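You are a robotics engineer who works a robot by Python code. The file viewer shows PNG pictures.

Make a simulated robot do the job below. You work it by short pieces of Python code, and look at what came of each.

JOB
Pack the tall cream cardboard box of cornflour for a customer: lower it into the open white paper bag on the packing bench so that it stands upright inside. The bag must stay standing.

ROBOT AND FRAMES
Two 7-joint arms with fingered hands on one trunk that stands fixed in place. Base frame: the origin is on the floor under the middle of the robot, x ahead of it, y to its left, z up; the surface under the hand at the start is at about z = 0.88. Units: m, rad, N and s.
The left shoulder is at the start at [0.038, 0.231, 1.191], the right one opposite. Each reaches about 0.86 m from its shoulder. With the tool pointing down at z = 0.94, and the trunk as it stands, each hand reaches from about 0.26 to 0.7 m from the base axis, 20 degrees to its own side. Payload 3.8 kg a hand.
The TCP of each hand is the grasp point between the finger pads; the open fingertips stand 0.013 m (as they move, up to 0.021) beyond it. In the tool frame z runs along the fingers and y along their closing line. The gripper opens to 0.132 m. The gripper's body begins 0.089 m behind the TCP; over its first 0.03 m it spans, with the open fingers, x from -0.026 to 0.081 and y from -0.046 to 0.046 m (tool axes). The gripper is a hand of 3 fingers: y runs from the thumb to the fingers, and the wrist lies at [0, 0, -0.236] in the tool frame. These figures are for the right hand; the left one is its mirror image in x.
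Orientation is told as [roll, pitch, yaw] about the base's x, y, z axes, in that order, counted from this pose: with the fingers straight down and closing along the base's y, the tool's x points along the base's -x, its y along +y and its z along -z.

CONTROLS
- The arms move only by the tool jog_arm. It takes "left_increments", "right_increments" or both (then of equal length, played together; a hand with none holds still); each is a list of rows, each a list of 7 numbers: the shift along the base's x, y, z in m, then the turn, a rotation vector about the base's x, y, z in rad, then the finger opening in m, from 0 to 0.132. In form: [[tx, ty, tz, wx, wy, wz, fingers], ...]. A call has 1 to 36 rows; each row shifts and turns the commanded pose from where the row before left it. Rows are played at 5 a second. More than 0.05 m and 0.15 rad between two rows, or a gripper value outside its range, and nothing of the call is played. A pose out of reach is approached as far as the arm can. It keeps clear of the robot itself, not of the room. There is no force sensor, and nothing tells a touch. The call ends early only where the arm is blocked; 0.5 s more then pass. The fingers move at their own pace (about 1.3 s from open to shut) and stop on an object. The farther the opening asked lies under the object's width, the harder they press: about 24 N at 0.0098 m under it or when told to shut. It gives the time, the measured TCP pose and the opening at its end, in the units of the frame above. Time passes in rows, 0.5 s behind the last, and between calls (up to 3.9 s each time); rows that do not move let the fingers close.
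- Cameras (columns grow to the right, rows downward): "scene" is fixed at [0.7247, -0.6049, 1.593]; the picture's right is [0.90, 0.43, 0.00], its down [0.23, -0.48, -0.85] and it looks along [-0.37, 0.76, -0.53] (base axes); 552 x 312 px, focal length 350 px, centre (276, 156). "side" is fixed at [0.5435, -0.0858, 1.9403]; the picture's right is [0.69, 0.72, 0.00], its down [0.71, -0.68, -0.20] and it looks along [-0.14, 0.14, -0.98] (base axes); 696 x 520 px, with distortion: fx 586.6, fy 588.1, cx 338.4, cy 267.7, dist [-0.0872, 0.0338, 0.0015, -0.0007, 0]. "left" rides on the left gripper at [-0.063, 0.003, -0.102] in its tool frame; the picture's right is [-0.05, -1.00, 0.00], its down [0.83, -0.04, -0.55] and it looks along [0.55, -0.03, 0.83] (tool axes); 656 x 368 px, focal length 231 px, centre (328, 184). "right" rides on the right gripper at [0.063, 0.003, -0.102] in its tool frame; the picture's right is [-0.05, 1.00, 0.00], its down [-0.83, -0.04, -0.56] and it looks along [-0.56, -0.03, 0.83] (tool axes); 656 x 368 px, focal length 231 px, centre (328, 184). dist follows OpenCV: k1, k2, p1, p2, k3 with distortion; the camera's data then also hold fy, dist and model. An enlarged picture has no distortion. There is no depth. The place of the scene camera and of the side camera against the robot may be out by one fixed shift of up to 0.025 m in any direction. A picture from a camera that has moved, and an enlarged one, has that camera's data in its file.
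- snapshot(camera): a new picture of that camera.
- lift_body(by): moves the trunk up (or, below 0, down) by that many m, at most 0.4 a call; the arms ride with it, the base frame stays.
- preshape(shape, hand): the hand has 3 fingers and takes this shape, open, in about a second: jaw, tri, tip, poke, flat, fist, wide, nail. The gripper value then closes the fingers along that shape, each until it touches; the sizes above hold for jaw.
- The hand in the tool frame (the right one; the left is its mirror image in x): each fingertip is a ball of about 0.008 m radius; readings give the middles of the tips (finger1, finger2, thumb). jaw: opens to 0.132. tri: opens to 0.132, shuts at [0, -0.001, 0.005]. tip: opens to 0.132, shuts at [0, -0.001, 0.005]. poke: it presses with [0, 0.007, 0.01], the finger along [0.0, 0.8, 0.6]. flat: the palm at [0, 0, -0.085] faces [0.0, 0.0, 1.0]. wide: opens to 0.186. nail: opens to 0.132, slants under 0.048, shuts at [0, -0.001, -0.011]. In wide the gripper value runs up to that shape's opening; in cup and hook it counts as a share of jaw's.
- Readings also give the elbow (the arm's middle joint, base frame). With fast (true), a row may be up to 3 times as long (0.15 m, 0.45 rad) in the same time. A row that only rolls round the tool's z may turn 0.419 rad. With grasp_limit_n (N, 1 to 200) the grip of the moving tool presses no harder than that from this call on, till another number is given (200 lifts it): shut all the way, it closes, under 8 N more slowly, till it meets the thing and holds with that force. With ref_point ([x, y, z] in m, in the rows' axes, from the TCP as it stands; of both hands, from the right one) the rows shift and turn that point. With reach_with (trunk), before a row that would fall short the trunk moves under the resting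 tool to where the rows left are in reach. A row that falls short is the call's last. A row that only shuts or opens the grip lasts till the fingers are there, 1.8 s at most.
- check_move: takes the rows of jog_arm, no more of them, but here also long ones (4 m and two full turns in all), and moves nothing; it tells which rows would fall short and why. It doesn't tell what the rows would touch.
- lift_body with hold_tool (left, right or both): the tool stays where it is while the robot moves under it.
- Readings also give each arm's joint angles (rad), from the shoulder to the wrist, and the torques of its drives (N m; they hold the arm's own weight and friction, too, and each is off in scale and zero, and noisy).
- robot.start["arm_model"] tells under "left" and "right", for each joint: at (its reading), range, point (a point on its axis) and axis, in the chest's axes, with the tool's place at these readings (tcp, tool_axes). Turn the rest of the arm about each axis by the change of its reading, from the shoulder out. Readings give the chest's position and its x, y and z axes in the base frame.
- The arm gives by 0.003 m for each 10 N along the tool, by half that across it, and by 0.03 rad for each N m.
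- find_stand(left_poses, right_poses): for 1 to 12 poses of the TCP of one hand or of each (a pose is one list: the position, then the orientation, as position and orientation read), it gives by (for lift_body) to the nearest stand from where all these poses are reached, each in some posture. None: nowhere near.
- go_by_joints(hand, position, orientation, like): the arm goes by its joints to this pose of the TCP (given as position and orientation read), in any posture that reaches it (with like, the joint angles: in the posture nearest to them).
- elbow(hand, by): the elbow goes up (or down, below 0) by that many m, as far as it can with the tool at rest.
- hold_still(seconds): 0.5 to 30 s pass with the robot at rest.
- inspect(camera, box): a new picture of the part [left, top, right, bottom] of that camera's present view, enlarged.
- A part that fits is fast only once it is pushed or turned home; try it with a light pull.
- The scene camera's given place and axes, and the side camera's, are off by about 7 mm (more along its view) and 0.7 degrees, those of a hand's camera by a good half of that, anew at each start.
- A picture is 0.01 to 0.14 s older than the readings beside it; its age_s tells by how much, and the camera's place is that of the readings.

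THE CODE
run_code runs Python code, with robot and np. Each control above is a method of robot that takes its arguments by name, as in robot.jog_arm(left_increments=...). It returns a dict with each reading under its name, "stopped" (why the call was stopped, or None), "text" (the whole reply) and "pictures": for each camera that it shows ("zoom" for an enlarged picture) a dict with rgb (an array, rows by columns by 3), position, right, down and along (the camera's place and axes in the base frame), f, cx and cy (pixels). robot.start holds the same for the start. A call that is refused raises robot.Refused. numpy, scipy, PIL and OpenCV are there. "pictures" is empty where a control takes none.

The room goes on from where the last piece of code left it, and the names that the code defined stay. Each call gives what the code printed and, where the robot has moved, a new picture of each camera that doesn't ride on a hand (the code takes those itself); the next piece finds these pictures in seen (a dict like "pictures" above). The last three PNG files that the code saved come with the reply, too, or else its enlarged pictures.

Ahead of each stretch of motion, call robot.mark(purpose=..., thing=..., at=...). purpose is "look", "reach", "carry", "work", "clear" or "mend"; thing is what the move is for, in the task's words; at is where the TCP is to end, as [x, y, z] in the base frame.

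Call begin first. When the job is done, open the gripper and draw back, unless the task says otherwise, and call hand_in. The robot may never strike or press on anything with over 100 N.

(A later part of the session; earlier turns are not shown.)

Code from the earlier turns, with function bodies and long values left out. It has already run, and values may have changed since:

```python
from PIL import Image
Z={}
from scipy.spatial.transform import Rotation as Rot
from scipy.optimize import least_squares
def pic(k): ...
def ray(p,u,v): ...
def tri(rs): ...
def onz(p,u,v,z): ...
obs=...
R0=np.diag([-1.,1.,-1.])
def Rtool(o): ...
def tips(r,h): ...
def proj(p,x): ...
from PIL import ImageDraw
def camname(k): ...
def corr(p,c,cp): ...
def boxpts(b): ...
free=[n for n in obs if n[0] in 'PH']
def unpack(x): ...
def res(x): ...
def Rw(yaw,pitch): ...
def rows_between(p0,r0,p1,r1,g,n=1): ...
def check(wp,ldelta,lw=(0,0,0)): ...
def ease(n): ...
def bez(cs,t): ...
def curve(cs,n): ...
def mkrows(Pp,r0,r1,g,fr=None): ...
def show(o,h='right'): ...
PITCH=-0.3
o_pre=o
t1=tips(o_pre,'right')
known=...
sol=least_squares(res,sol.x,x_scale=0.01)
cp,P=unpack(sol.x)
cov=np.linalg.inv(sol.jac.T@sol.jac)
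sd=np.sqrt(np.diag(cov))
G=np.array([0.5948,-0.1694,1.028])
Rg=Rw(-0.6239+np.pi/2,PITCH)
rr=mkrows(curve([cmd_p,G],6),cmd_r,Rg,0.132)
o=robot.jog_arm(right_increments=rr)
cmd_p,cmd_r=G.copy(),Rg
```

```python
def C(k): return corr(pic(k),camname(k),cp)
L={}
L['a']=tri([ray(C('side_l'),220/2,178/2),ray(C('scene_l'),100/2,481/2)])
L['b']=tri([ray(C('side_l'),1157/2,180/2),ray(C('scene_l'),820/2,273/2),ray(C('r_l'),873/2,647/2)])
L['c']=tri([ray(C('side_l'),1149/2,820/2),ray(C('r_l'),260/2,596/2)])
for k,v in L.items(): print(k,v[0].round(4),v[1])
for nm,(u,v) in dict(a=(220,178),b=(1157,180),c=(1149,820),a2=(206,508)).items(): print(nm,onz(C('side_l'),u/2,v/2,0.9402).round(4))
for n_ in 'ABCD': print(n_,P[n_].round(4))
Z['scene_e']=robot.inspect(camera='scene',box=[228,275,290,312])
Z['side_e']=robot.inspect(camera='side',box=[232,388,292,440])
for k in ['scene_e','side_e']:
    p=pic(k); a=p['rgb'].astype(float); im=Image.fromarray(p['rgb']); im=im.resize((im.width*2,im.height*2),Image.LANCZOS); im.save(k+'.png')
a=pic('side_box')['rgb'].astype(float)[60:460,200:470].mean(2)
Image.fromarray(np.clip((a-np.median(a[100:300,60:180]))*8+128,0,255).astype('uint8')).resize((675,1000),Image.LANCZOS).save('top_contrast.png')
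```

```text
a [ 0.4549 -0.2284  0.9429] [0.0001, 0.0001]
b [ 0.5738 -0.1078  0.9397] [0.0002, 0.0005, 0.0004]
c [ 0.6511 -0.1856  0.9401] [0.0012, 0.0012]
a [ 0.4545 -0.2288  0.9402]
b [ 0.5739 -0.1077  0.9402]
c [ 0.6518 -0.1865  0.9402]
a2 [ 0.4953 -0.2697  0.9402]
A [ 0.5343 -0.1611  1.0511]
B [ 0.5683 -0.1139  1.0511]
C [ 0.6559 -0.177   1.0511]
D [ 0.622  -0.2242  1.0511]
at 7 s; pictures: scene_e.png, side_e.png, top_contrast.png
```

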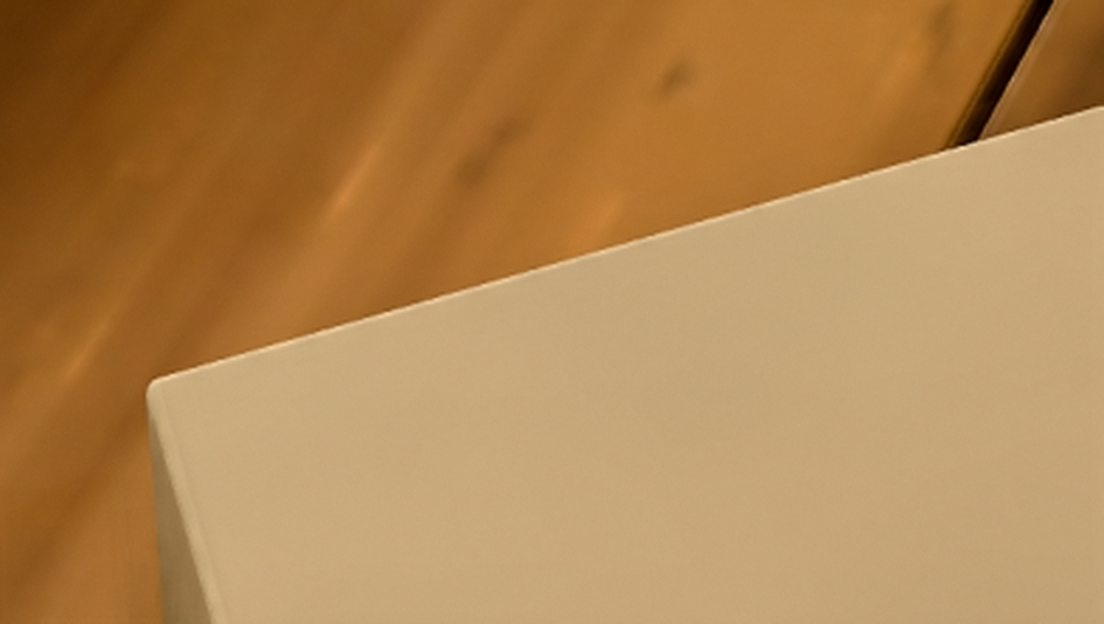

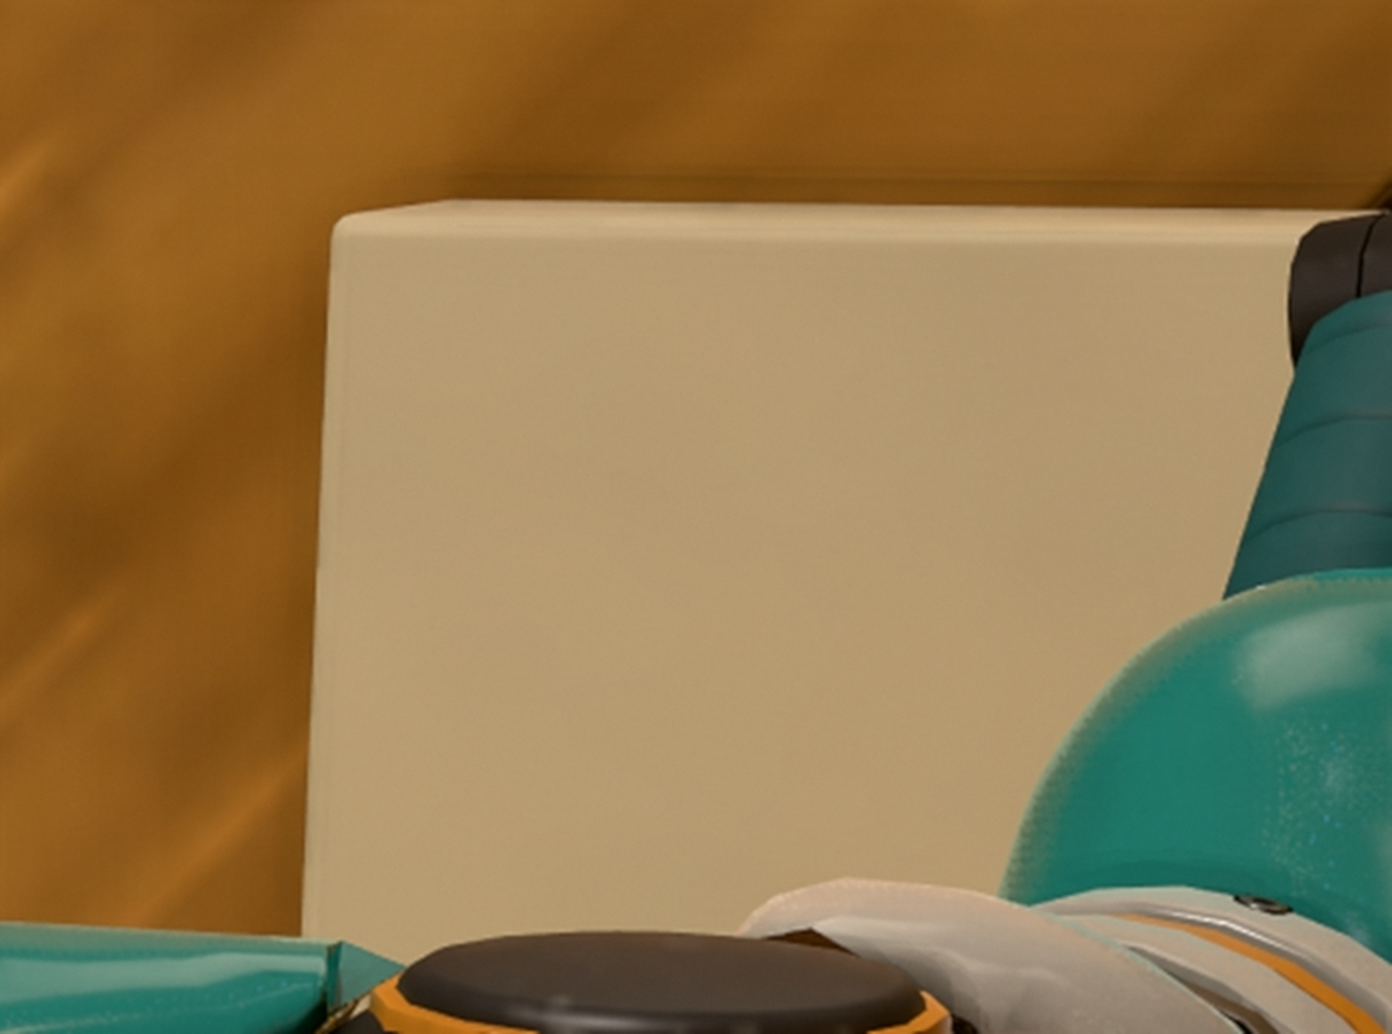

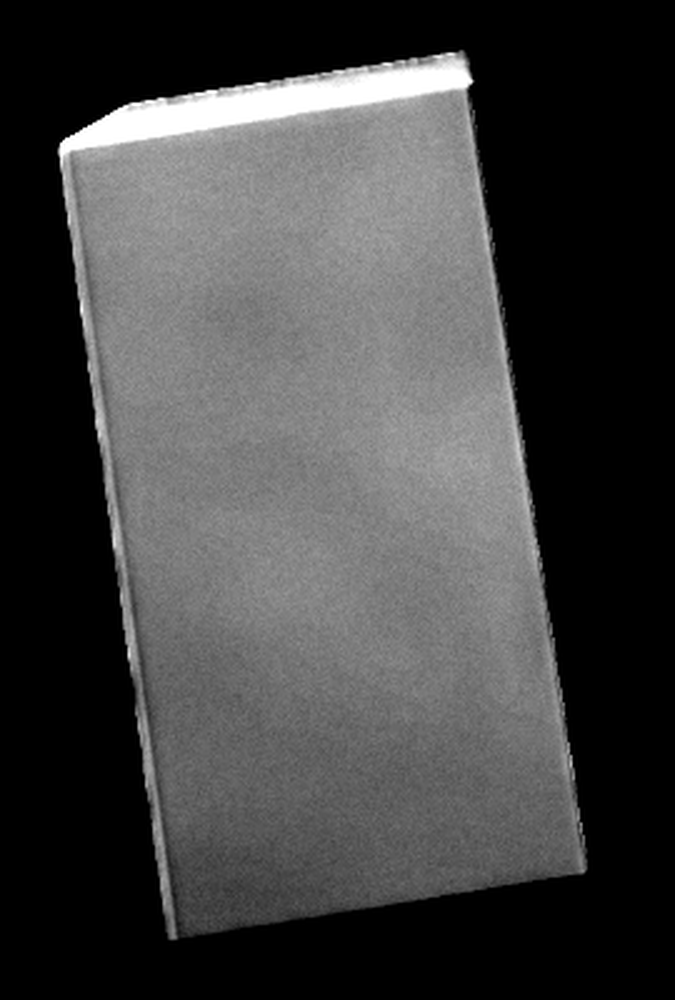

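```python
import cv2
from scipy.ndimage import gaussian_filter
def rect(k,O,E1,E2,w,h,res_=0.0005):
    p=C(k); nu,nv=int(w/res_),int(h/res_)
    U,V=np.meshgrid((np.arange(nu)+.5)*res_,(np.arange(nv)+.5)*res_)
    W=O+U[...,None]*E1+V[...,None]*E2-p['position']
    z=W@p['along']; mu=p['cx']+p['f']*(W@p['right'])/z-.5; mv=p['cy']+p['f']*(W@p['down'])/z-.5
    im=cv2.remap(p['rgb'],mu.astype('f4'),mv.astype('f4'),cv2.INTER_LINEAR,borderValue=0).astype(float)
    return im
def enh(im,gain=3000,s1=4,s2=40):
    g=im.mean(2); r,gr,b=im[...,0],im[...,1],im[...,2]
    med=np.median(g[g>40]); m=(g>0.85*med)&(g<1.15*med)&(r>gr)&(b>0.4*r)
    m=cv2.erode(m.astype('uint8'),np.ones((9,9),'uint8'),borderValue=0)>0
    lg=np.log(np.maximum(g,1))
    yy,xx=np.mgrid[:g.shape[0],:g.shape[1]]/300.
    Bm=np.stack([np.ones_like(xx),xx,yy,xx*xx,xx*yy,yy*yy],-1)
    co=np.linalg.lstsq(Bm[m],lg[m],rcond=None)[0]
    d=(lg-Bm@co)*m
    d=gaussian_filter(d,s1)/np.maximum(gaussian_filter(m*1.,s1),1e-3)
    return d*m,m
def u8(d,m,gain=6000): return (np.clip(128+gain*d,0,255)*m).astype('uint8')
un=lambda v:v/np.linalg.norm(v)
dn=np.array([0,0,-1.])
ims=[]
# A-D face as seen from outside, top up: A left, D right
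for k in ['r_box1','scene_box','r_box']:
    ims.append(enh(rect(k,P['A'],un(P['D']-P['A']),dn,0.108,0.169)))
a_=np.array([0.4545,-0.2288,0.9402]);b_=np.array([0.5739,-0.1077,0.9402]);c_=np.array([0.6518,-0.1865,0.9402])
# present upper face, b-c end up: b left, c right
for k in ['r_l','scene_l','side_l']:
    ims.append(enh(rect(k,b_,un(c_-b_),un(a_-b_),0.108,0.169)))
Image.fromarray(np.hstack([np.pad(u8(*i),4) for i in ims])).save('faces.png')
```

```text
at 7 s; pictures: faces.png
```

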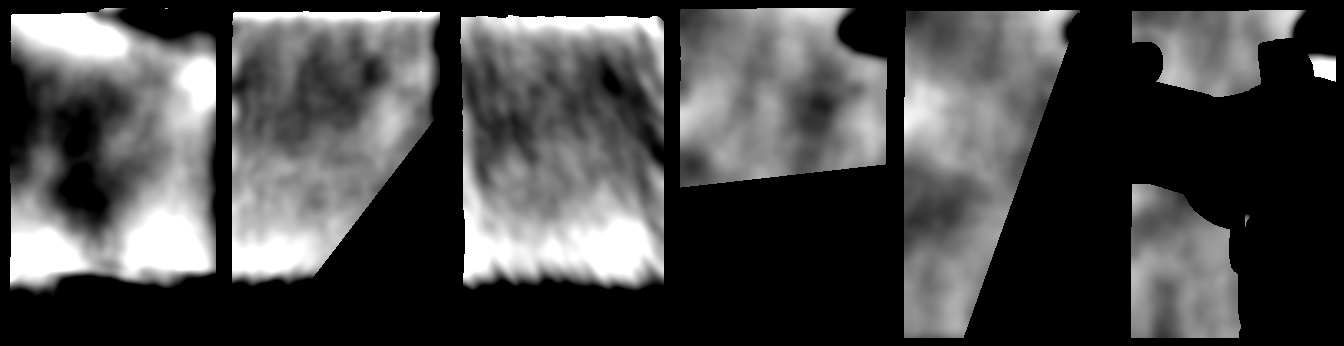

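```python
def band(im,m=None,s1=4,s2=22,lo=0.88,hi=1.12):
    g=im.mean(2); med=np.median(g[g>40])
    mm=(g>lo*med)&(g<hi*med)&(im[...,0]>im[...,1])&(im[...,2]>0.4*im[...,0])
    if m is not None: mm&=m
    mm=cv2.erode(mm.astype('uint8'),np.ones((11,11),'uint8'),borderValue=0)>0
    lg=np.log(np.maximum(g,1))
    yy,xx=np.mgrid[:g.shape[0],:g.shape[1]]/300.
    Bm=np.stack([xx**i*yy**j for i in range(4) for j in range(4) if i+j<=3],-1)
    co=np.linalg.lstsq(Bm[mm],lg[mm],rcond=None)[0]; d=(lg-Bm@co)*mm
    f=lambda s: gaussian_filter(d,s)/np.maximum(gaussian_filter(mm*1.,s),1e-3)
    return (f(s1)-f(s2)*0.5)*mm,mm
ims=[]
for k in ['r_box1','scene_box','r_box']:
    im=rect(k,P['A'],un(P['D']-P['A']),dn,0.108,0.169); m=np.ones(im.shape[:2],bool); m[225:]=0; m[:22]=0; m[:,:8]=0;m[:,-10:]=0
    ims.append(band(im,m))
for k in ['r_l','scene_l','side_l']:
    im=rect(k,b_,un(c_-b_),un(a_-b_),0.108,0.169); m=np.ones(im.shape[:2],bool); m[:62,145:]=0
    ims.append(band(im,m))
Image.fromarray(np.hstack([np.pad(u8(*i,gain=12000),4) for i in ims])).save('faces.png')
ims=[]
for k in ['side_box','scene_box','r_box']:
    im=rect(k,P['A'],un(P['B']-P['A']),un(P['D']-P['A']),0.058,0.108); ims.append(band(im,s1=3))
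top_ims=ims
Image.fromarray(np.hstack([np.pad(u8(*i,gain=12000),4) for i in ims])).resize((3*124*3,224*3)).save('tops.png')
```

```text
at 7 s; pictures: faces.png, tops.png
```

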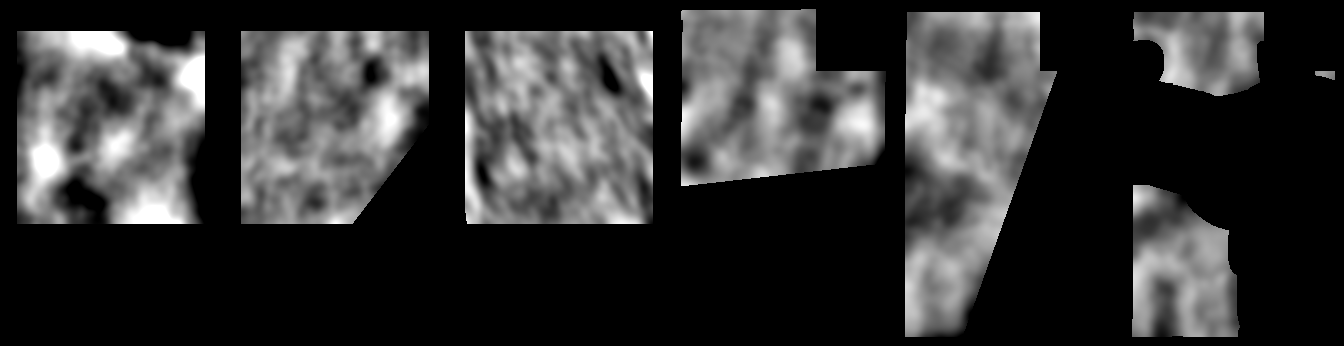

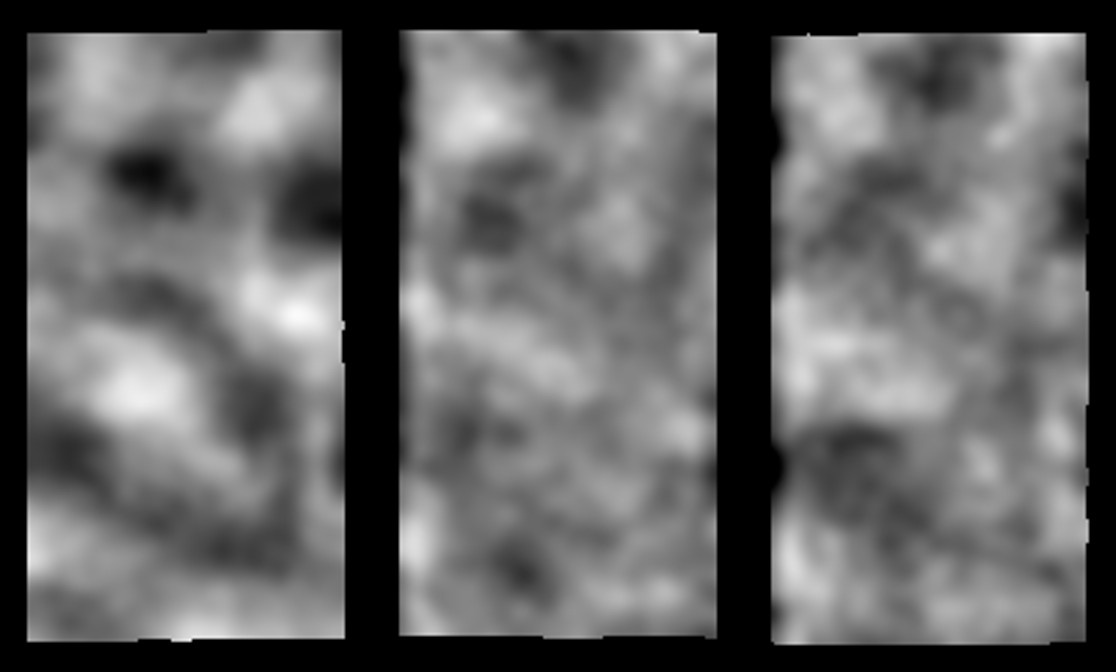

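```python
Z['side0']={'pictures':{'side':robot.start['pictures']['side']}}
Z['side_c']=robot.inspect(camera='side',box=[0,290,150,520])
Image.fromarray(pic('side_c')['rgb']).save('side_c.png')
pu=pic('side0')
def undist(u,v):
    K=np.array([[pu['f'],0,pu['cx']],[0,pu['fy'],pu['cy']],[0,0,1]])
    x=cv2.undistortPoints(np.array([[[u,v]]],float),K,pu['dist'])[0,0]
    return pu['cx']+pu['f']*x[0],pu['cy']+pu['f']*x[1]
print('counter corner',tri([ray(C('side0'),*undist(99,418)),ray(C('right0'),343/2,64/2)]))
uu=un(b_-a_); vv=un(c_-b_); print(uu,vv,uu@vv)
YAW=float(np.arctan2(uu[1],uu[0])+np.arctan2(vv[1],vv[0])+np.pi/2)/2; print('yaw',YAW)
uu=np.array([np.cos(YAW),np.sin(YAW),0]); cen=(a_+c_)/2; cen[2]=0.911
TH=np.radians(55)
G2=cen-uu*(0.0845-0.025); G2[2]=0.915
R2=Rw(YAW,-TH); z2=(R2.as_matrix()@R0)[:,2]; pre2=G2-0.075*z2
edge=cen+uu*0.0845; edge[2]=0.882
def piv(phi):
    Rp=Rot.from_rotvec(phi*np.array([-uu[1],uu[0],0]))
    return edge+Rp.apply(G2-edge),Rp*R2
print(G2,pre2,piv(TH)[0],piv(TH)[1].as_euler('xyz'))
AL=np.pi/2-TH
wp=[(pre2,R2),(G2,R2),piv(TH/2),piv(TH),([0.55,-0.15,1.10],Rw(1.4,0.2)),([0.52,-0.09,1.19],Rw(2.2,0.45)),([0.48,0.02,1.24],Rw(2.9,AL)),([0.47,0.18,1.24],Rw(np.pi,AL)),([0.47,0.18,1.026],Rw(np.pi,AL))]
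rows=[];p,r=cmd_p,cmd_r
for q,s in wp:
    rows+=rows_between(p,r,q,s,0.132,2);p,r=q,s
print(robot.check_move(right_increments=rows)['text'])
```

```text
counter corner (array([ 0.26704695, -0.48230574,  0.77019723]), [0.0009, 0.0009])
[0.70209098 0.71208725 0.        ] [ 0.70303395 -0.71115629  0.        ] -0.01281153453304195
yaw 0.7860607102264366
[ 0.51110503 -0.24975072  0.915     ] [ 0.46769173 -0.29322159  0.95801823] [ 0.573598   -0.18717489  1.01888592] [0.         0.         0.78606071]
every row is in reach
right fingertips at the last pose, as now bent (base frame): [[0.482, 0.127, 1.029], [0.462, 0.126, 1.015], [0.472, 0.233, 1.023]]
at 7 s; pictures: scene, side, side_c.png
```

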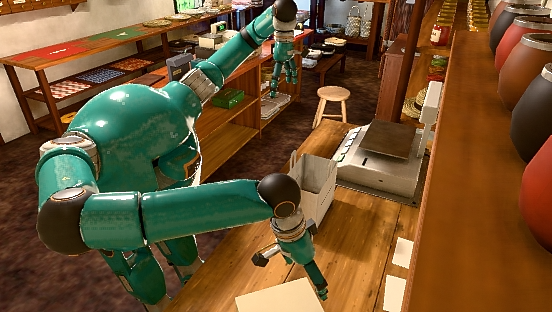

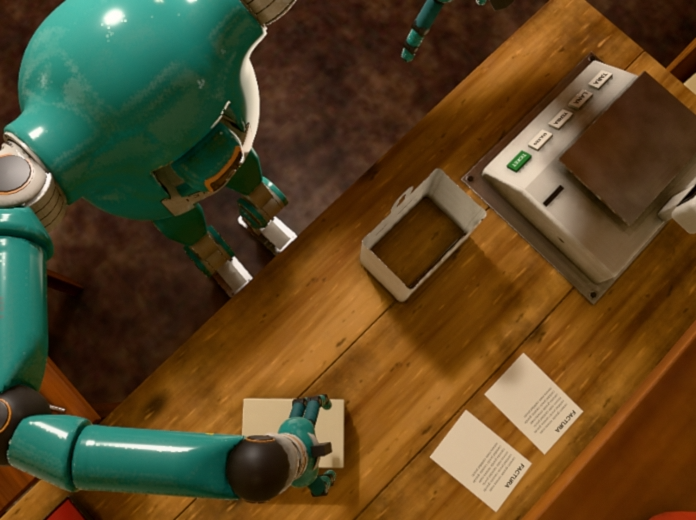

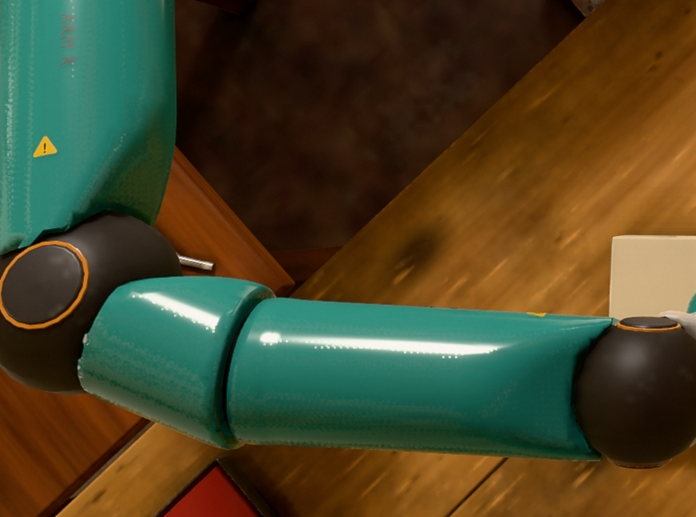

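```python
n=11
rr=mkrows(curve([cmd_p,pre2+[0.01,0.01,0.06],pre2],n),cmd_r,R2,0.132)
print(np.abs(np.array(rr)).max(0).round(3))
c=robot.check_move(right_increments=rr); print(c['text'].split('\n')[0])
if 'every row' in c['text']:
    robot.mark(purpose='mend',thing='box of cornflour',at=[float(v) for v in pre2])
    o=robot.jog_arm(right_increments=rr); show(o)
    cmd_p,cmd_r=pre2.copy(),R2
    Z['right3']=robot.snapshot(camera='right')
    im=Image.fromarray(pic('right3')['rgb']).resize((1312,736),Image.LANCZOS); d=ImageDraw.Draw(im)
    d_=a_+c_-b_
    for X_ in [a_,b_,c_,d_,a_+dn*0.058,d_+dn*0.058]:
        u,v=proj(C('right3'),X_)*2; print(X_.round(3),round(u),round(v)); d.ellipse([u-3,v-3,u+3,v+3],outline='red')
    im.save('right3.png')
```

```text
[0.019 0.018 0.014 0.068 0.058 0.021 0.132]
every row is in reach
stopped None t 9.3
  right position [0.4682, -0.2941, 0.9583]
  right orientation [-0.005, -0.959, 0.783]
  right width 0.1321
  right fingertips [[0.012, 0.0744, 0.0047], [-0.0121, 0.0742, 0.0049], [-0.0003, -0.0748, 0.0044]]
  right joint angles [1.239, 1.874, -1.414, 2.152, -0.529, 0.187, 0.442]
  right joint torques [5.99, 6.92, 4.93, 0.05, 0.23, -0.13, 0.05]
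  right elbow [0.0977, -0.5486, 1.2408]
[ 0.454 -0.229  0.94 ] 813 309
[ 0.574 -0.108  0.94 ] 741 347
[ 0.652 -0.186  0.94 ] 585 354
[ 0.532 -0.308  0.94 ] 489 326
[ 0.454 -0.229  0.882] 803 141
[ 0.532 -0.308  0.882] 483 160
at 9 s; pictures: scene, side, right3.png
```

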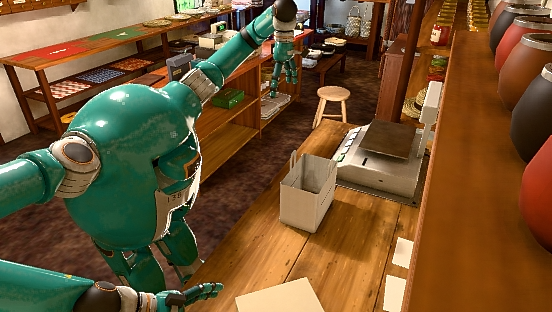

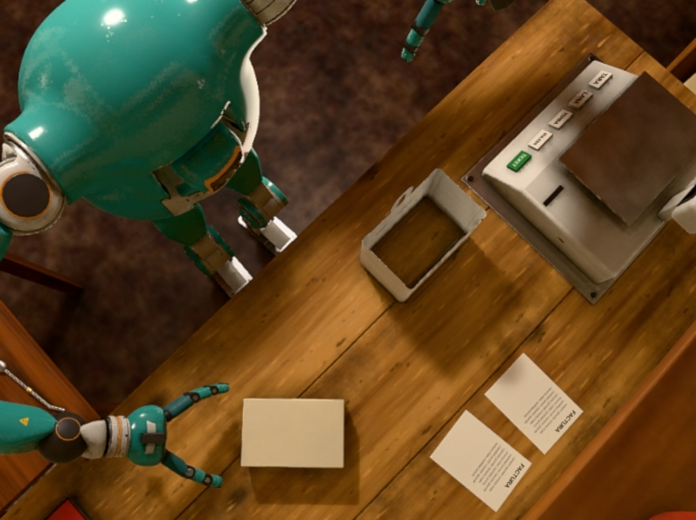

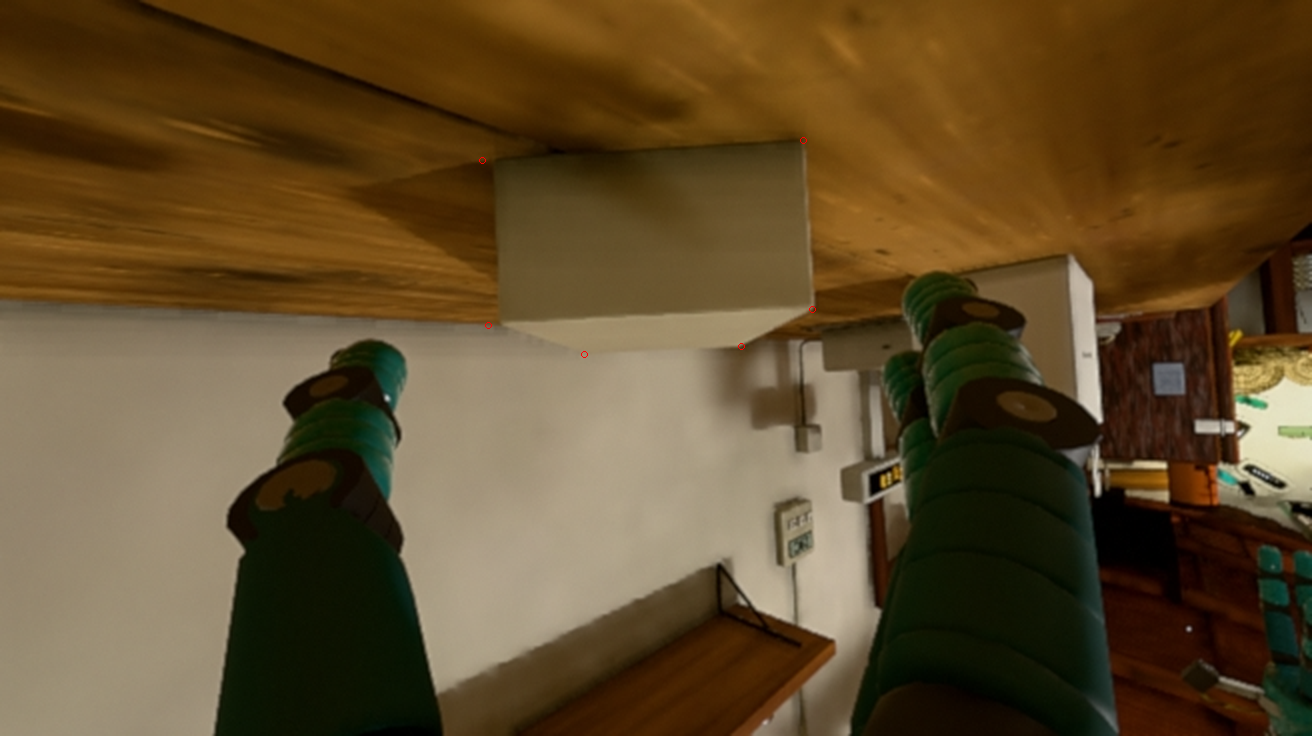

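```python
Z['r_e']=robot.inspect(camera='right',box=[235,60,420,185])
Z['side_l2']=robot.inspect(camera='side',box=[185,370,360,500])
for k in ['r_e','side_l2']:
    p=pic(k); im=Image.fromarray(p['rgb']); im=im.resize((im.width*2,im.height*2),Image.LANCZOS); im.save(k+'.png')
# near end as the old top: A (lower, +y side), B (upper)
e=band(rect('r_e',a_+dn*0.058,-dn,un(c_-b_),0.058,0.108),s1=3,lo=0.8,hi=1.2)
f=band(rect('side_l2',b_,un(c_-b_),un(a_-b_),0.108,0.169))
A_=np.hstack([np.pad(u8(*i,gain=12000),4) for i in top_ims+[e]]); 
B_=np.pad(u8(*f,gain=12000),4)
canvas=np.zeros((max(A_.shape[0],B_.shape[0]),A_.shape[1]+B_.shape[1]),'uint8'); canvas[:A_.shape[0],:A_.shape[1]]=A_; canvas[:B_.shape[0],A_.shape[1]:]=B_
Image.fromarray(canvas).resize((canvas.shape[1]*2,canvas.shape[0]*2)).save('tops.png')
```

```text
at 9 s; pictures: r_e.png, side_l2.png, tops.png
```

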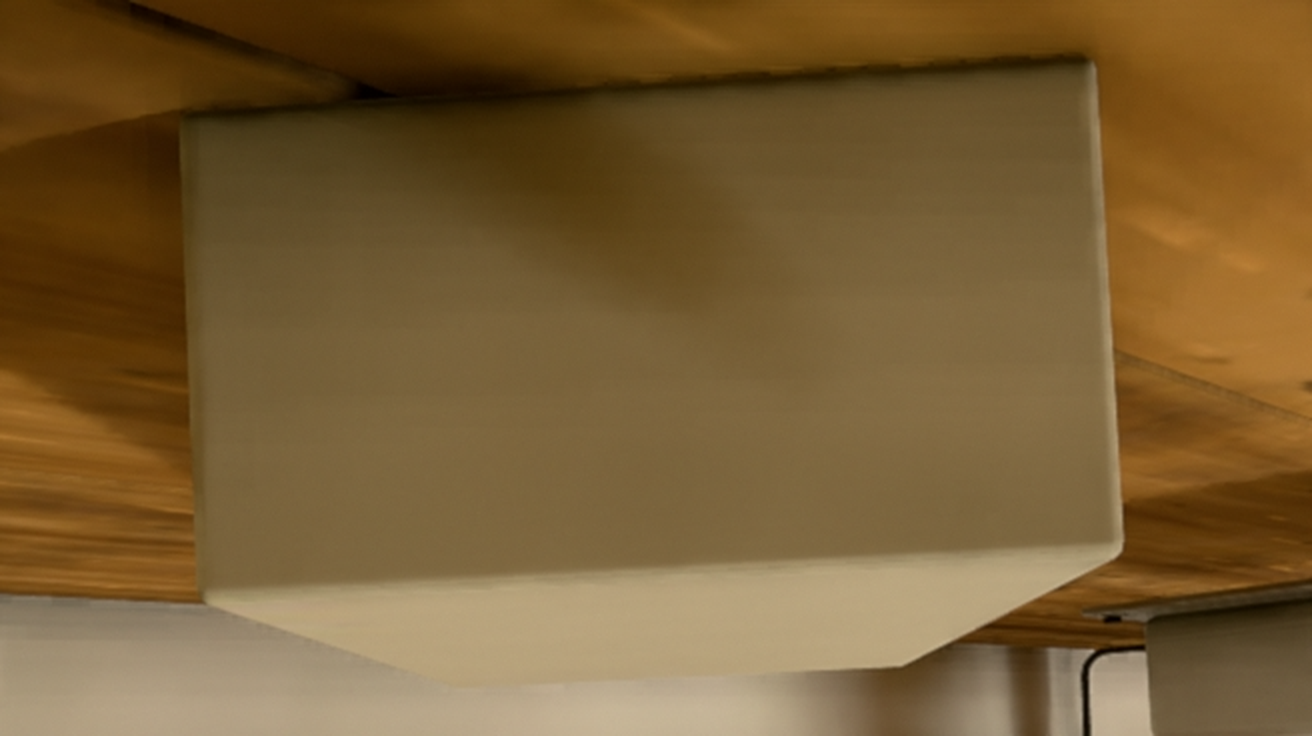

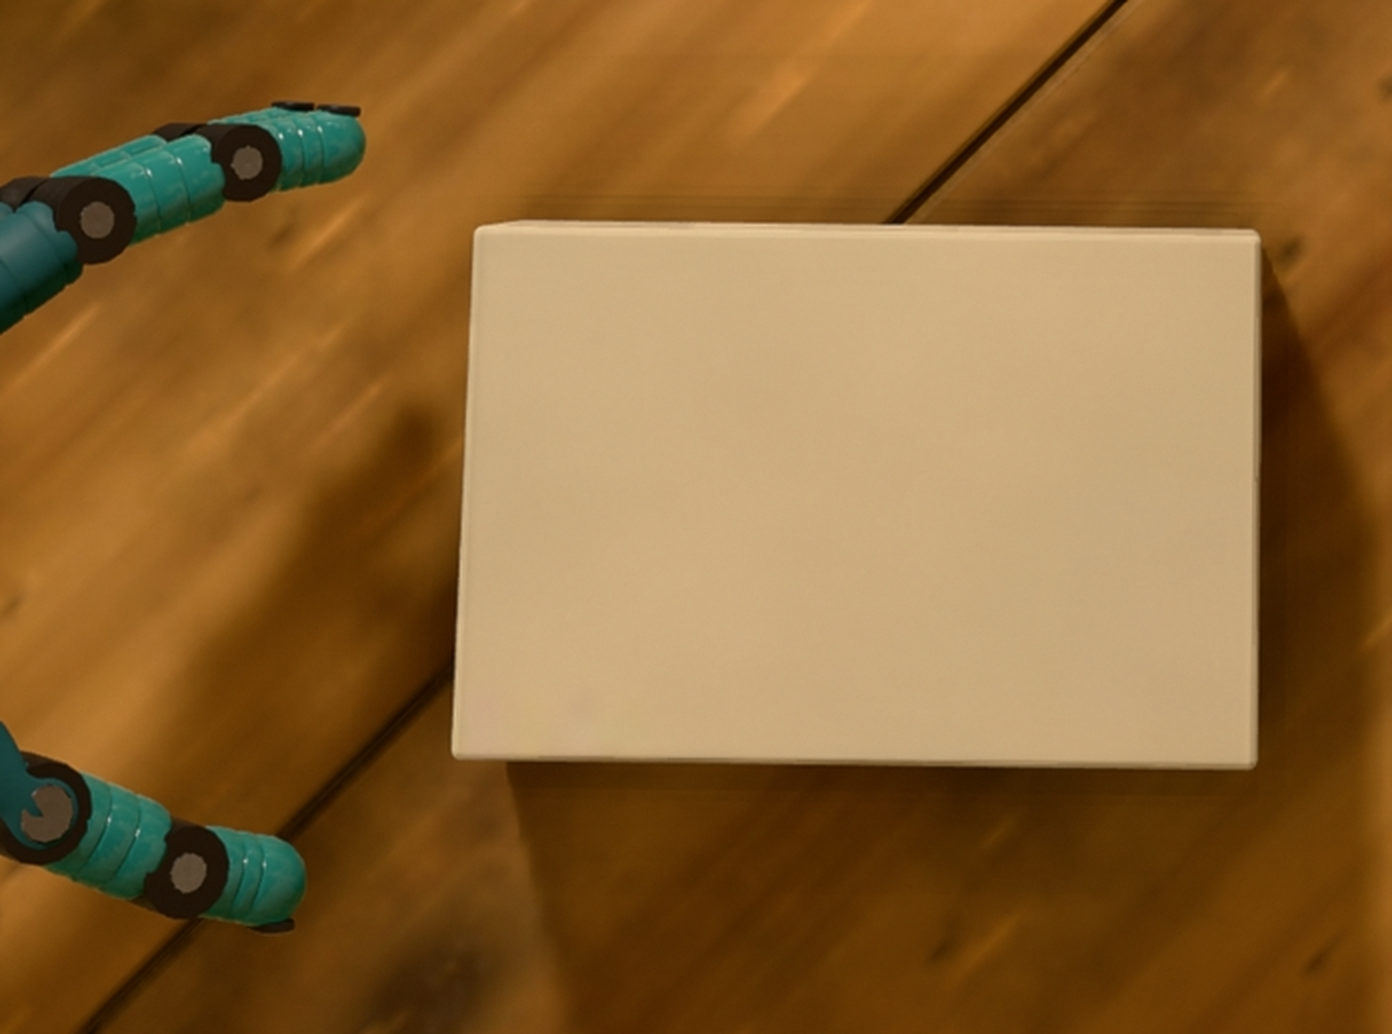

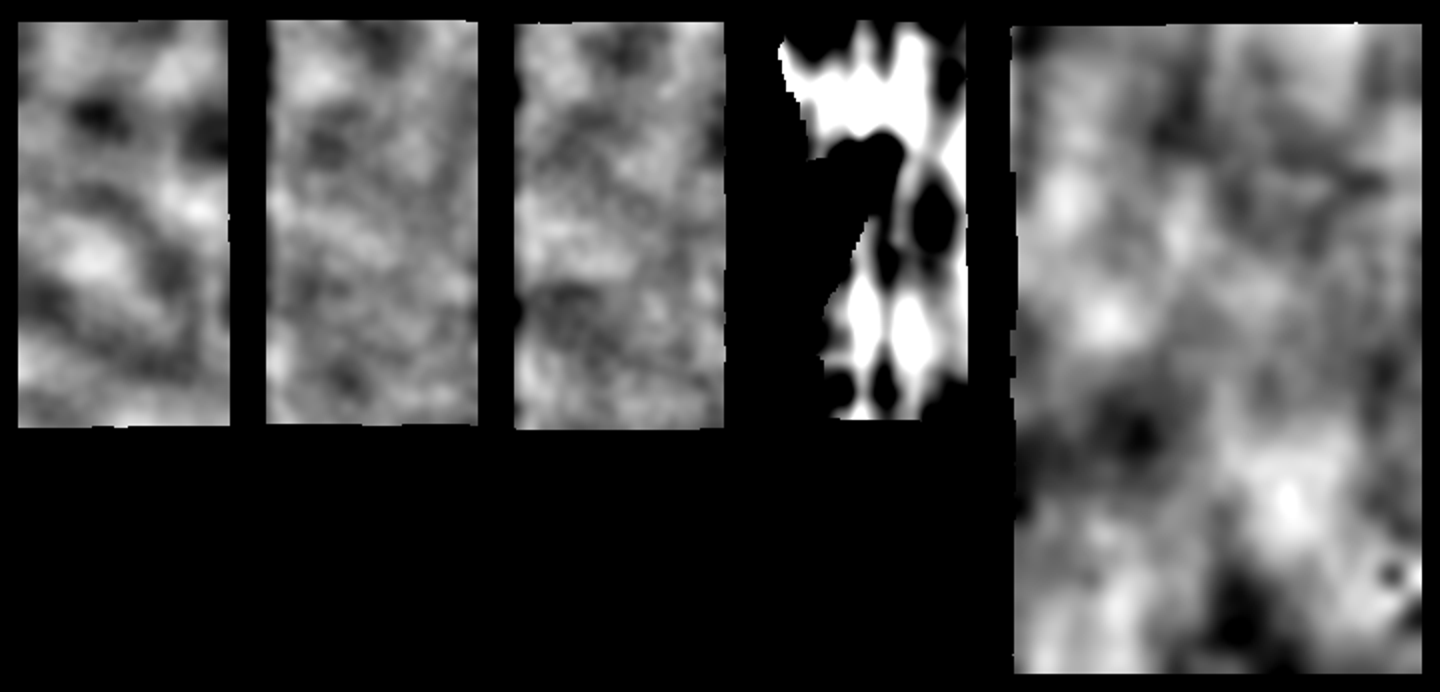

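```python
sp=dict(a=(474,229),b=(1261,231),c=(1257,770),d=(451,758))
rp=dict(a=(1124,552),b=(903,666),c=(458,688),d=(201,601))
Q={}
for k in 'abcd':
    x,e=tri([ray(C('side_l2'),sp[k][0]/2,sp[k][1]/2),ray(C('r_e'),rp[k][0]/2,rp[k][1]/2)]); Q[k]=x
    print(k,x.round(4),e,onz(C('side_l2'),sp[k][0]/2,sp[k][1]/2,0.9402).round(4))
for k,(u,v) in dict(a=(1096,59),d=(179,114)).items():
    o_,d_=ray(C('r_e'),u/2,v/2); t=((Q[k]-o_)@uu)/(d_@uu); print(k,'low',(o_+t*d_).round(4))
mid=(Q['a']+Q['d'])/2; ax=un((Q['b']+Q['c'])/2-mid); print(mid,np.arctan2(ax[1],ax[0]), np.linalg.norm(Q['a']-Q['d']),np.linalg.norm(Q['b']-Q['c']))
vv=np.array([-uu[1],uu[0],0]); print('lateral of planned G2 from the box middle',(G2-mid)@vv,'depth',(G2-mid)@uu)
print('hand',(np.array(o['right_position'])-mid)@vv, [(t-mid)@vv for t in tips(o,'right')])
for t in tips(o,'right'): print(proj(C('side_l2'),t)*2)
```

```text
a [ 0.4544 -0.2287  0.9396] [0.0004, 0.0004] [ 0.4548 -0.2288  0.9402]
b [ 0.5743 -0.1087  0.9397] [0.0007, 0.0007] [ 0.5737 -0.1083  0.9402]
c [ 0.6513 -0.1857  0.9399] [0.0011, 0.0011] [ 0.6519 -0.1866  0.9402]
d [ 0.5309 -0.3051  0.9399] [0.001, 0.001] [ 0.5314 -0.306   0.9402]
a low [ 0.4541 -0.2284  0.882 ]
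d low [ 0.5306 -0.3047  0.8816]
[ 0.49267637 -0.26690511  0.93971748] 0.7836587237053549 0.1081019608369605 0.1089671542171876
lateral of planned G2 from the box middle -0.0009177145013045015 depth 0.025160418543321315
hand -0.0018980750278058012 [np.float64(0.07248553329951117), np.float64(0.07224167318710811), np.float64(-0.07672940404332415)]
[291.10546988 138.384996  ]
[338.85194508 140.83039062]
[274.00887972 877.74696931]
at 9 s; pictures: none, as the robot has not moved
```

```python
G2=G2+vv*0.0013
robot.mark(purpose='mend',thing='box of cornflour',at=[float(v) for v in G2])
rr=mkrows(curve([cmd_p,G2],6),cmd_r,R2,0.132)
o=robot.jog_arm(right_increments=rr); show(o)
cmd_p=G2.copy()
Z['right4']=robot.snapshot(camera='right')
Z['side_4']=robot.inspect(camera='side',box=[185,370,360,500])
# the far half of the box must still lie where it was
A1=pic('side_4')['rgb'][90:410,400:660].astype(float).mean(2); A0=pic('side_l2')['rgb'][90:410,400:660].astype(float).mean(2)
diff=np.mean((A1>140)!=(A0>140)); print('changed share',diff)
Image.fromarray(pic('side_4')['rgb']).save('side_4.png')
if diff<0.05 and o['stopped'] is None:
    o=robot.jog_arm(right_increments=[[0,0,0,0,0,0,0.09]]); show(o)
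    Z['right5']=robot.snapshot(camera='right')
    Z['side_5']=robot.inspect(camera='side',box=[185,370,360,500])
    Image.fromarray(pic('side_5')['rgb']).save('side_5.png')
    Image.fromarray(pic('right5')['rgb']).resize((1312,736),Image.LANCZOS).save('right5.png')
```

```text
stopped None t 10.9
  right position [0.5101, -0.2494, 0.9145]
  right orientation [-0.005, -0.959, 0.783]
  right width 0.1321
  right fingertips [[0.012, 0.0744, 0.0047], [-0.0121, 0.0742, 0.0049], [-0.0004, -0.0758, 0.0037]]
  right joint angles [1.52, 1.628, -1.756, 2.053, -0.922, 0.03, 0.838]
  right joint torques [9.03, 4.2, 4.61, 0.74, 0.06, -0.33, 0.1]
  right elbow [0.1738, -0.5344, 1.2186]
changed share 0.0005889423076923077
stopped None t 12.3
  right position [0.5097, -0.247, 0.9143]
  right orientation [0.011, -0.96, 0.778]
  right width 0.1083
  right fingertips [[0.0116, 0.0586, 0.0061], [-0.0117, 0.059, 0.0058], [0.0004, -0.0619, 0.0061]]
  right joint angles [1.503, 1.627, -1.731, 2.053, -0.916, 0.042, 0.834]
  right joint torques [9.73, 5.28, 5.84, -1.19, 0.11, -0.82, -0.08]
  right elbow [0.1706, -0.532, 1.2164]
at 12 s; pictures: scene, side, side_4.png, side_5.png, right5.png
```

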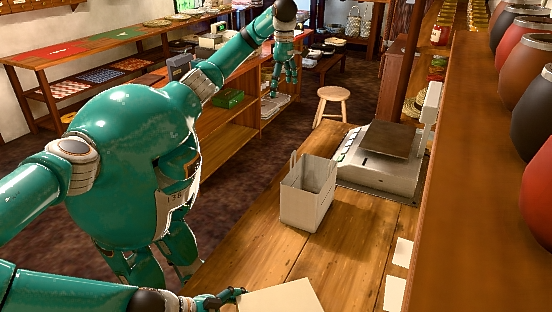

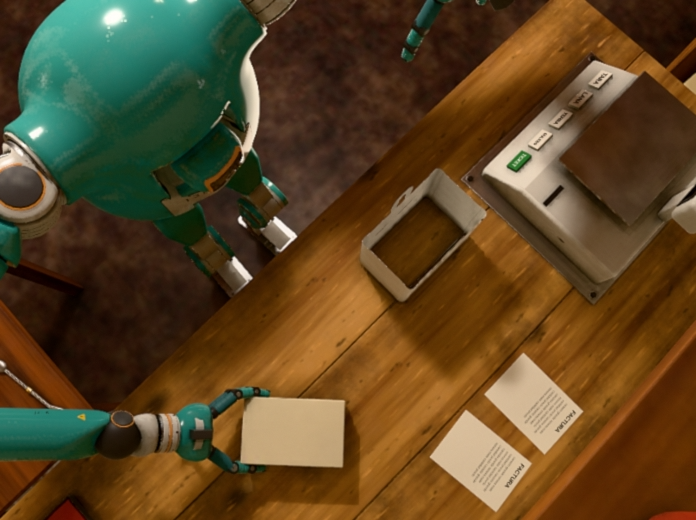

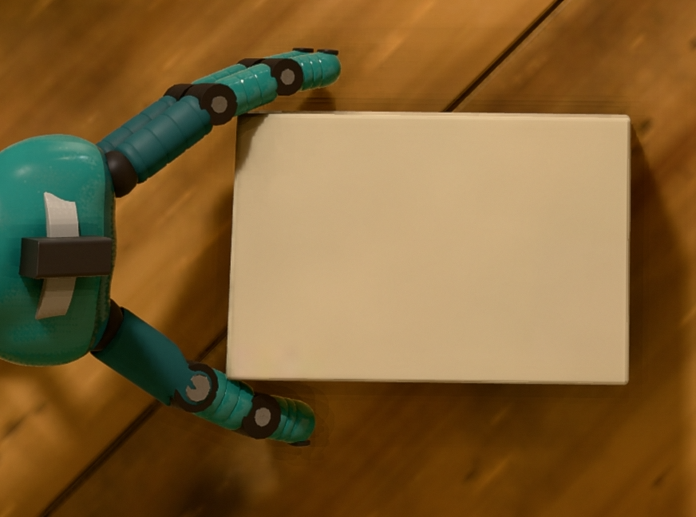

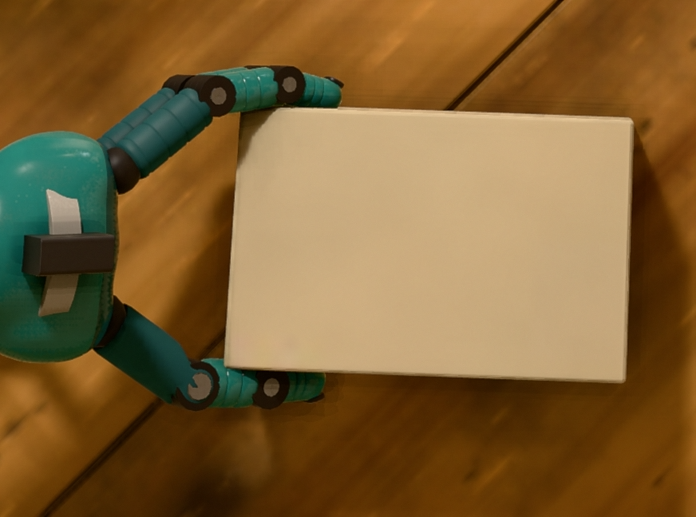

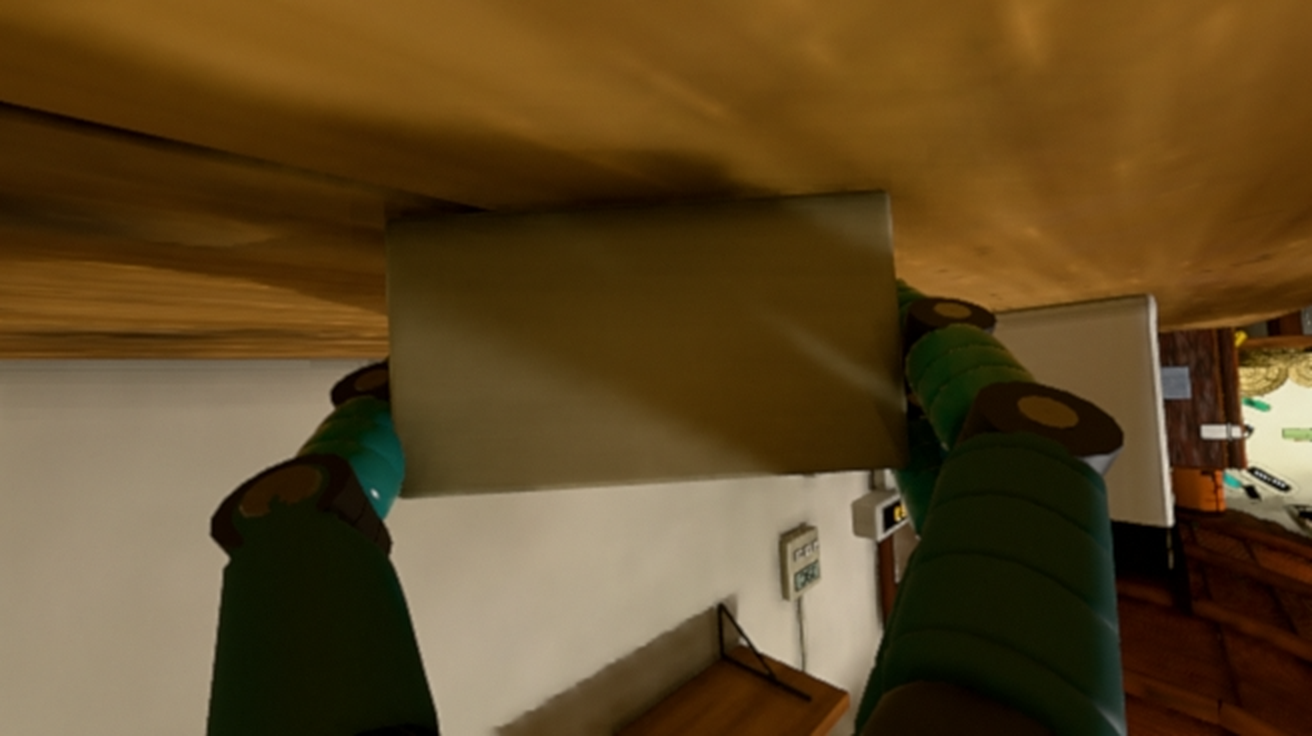

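```python
from scipy.interpolate import PchipInterpolator
def path_rows(wps,n,g,wrot=0.2):
    # wps: (position, yaw, pitch); smooth, eased, evenly spread
    A=np.array([[*p,y,pt] for p,y,pt in wps]); W=np.array([1,1,1,wrot,wrot])
    s=np.r_[0,np.cumsum(np.linalg.norm(np.diff(A,axis=0)*W,axis=1))]
    t=np.linspace(0,1,n+1); a=0.22
    v=np.minimum(1,np.minimum((t[:-1]+.5/n)/a,(1-t[:-1]-.5/n)/a)); e=np.r_[0,np.cumsum(v)]; e/=e[-1]
    B=PchipInterpolator(s,A)(e*s[-1])
    return [list(map(float,[*(B[i+1,:3]-B[i,:3]),*(Rw(*B[i+1,3:])*Rw(*B[i,3:]).inv()).as_rotvec(),g])) for i in range(n)],B
wps=[]
for phi in np.linspace(0,TH,7):
    q,_=piv(phi); wps.append((q+[0,0,0.002*phi/TH],YAW,-TH+phi))
end1=np.array([0.576,-0.185,1.06])
wps.append((end1,YAW+0.05,0.17))
rr,B=path_rows(wps,15,0.09)
print(np.linalg.norm(np.array(rr)[:,:3],axis=1).max(),np.linalg.norm(np.array(rr)[:,3:6],axis=1).max())
c=robot.check_move(right_increments=rr); print(c['text'].split('\n')[0])
if 'every row' in c['text']:
    robot.mark(purpose='mend',thing='box of cornflour',at=[float(v) for v in end1])
    o=robot.jog_arm(right_increments=rr); show(o)
    cmd=(end1.copy(),YAW+0.05,0.17)
    Z['right6']=robot.snapshot(camera='right')
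    Image.fromarray(pic('right6')['rgb']).resize((1312,736),Image.LANCZOS).save('right6.png')
    Z['scene_6']=robot.inspect(camera='scene',box=[230,190,400,312])
    Image.fromarray(pic('scene_6')['rgb']).resize((1104,624),Image.LANCZOS).save('scene_6.png')
```

```text
0.01581608891747628 0.10127621584641003
every row is in reach
stopped None t 15.8
  right position [0.575, -0.185, 1.0588]
  right orientation [0.002, 0.172, 0.837]
  right width 0.1056
  right fingertips [[0.0122, 0.0564, 0.0051], [-0.0121, 0.0565, 0.0051], [0.0003, -0.0635, 0.0049]]
  right joint angles [2.302, 0.707, -2.171, 1.021, -0.789, 1.525, 1.232]
  right joint torques [20.92, 4.22, 3.17, -4.41, -0.07, 0.42, 0.15]
  right elbow [0.333, -0.2741, 1.3285]
at 16 s; pictures: scene, side, right6.png, scene_6.png
```

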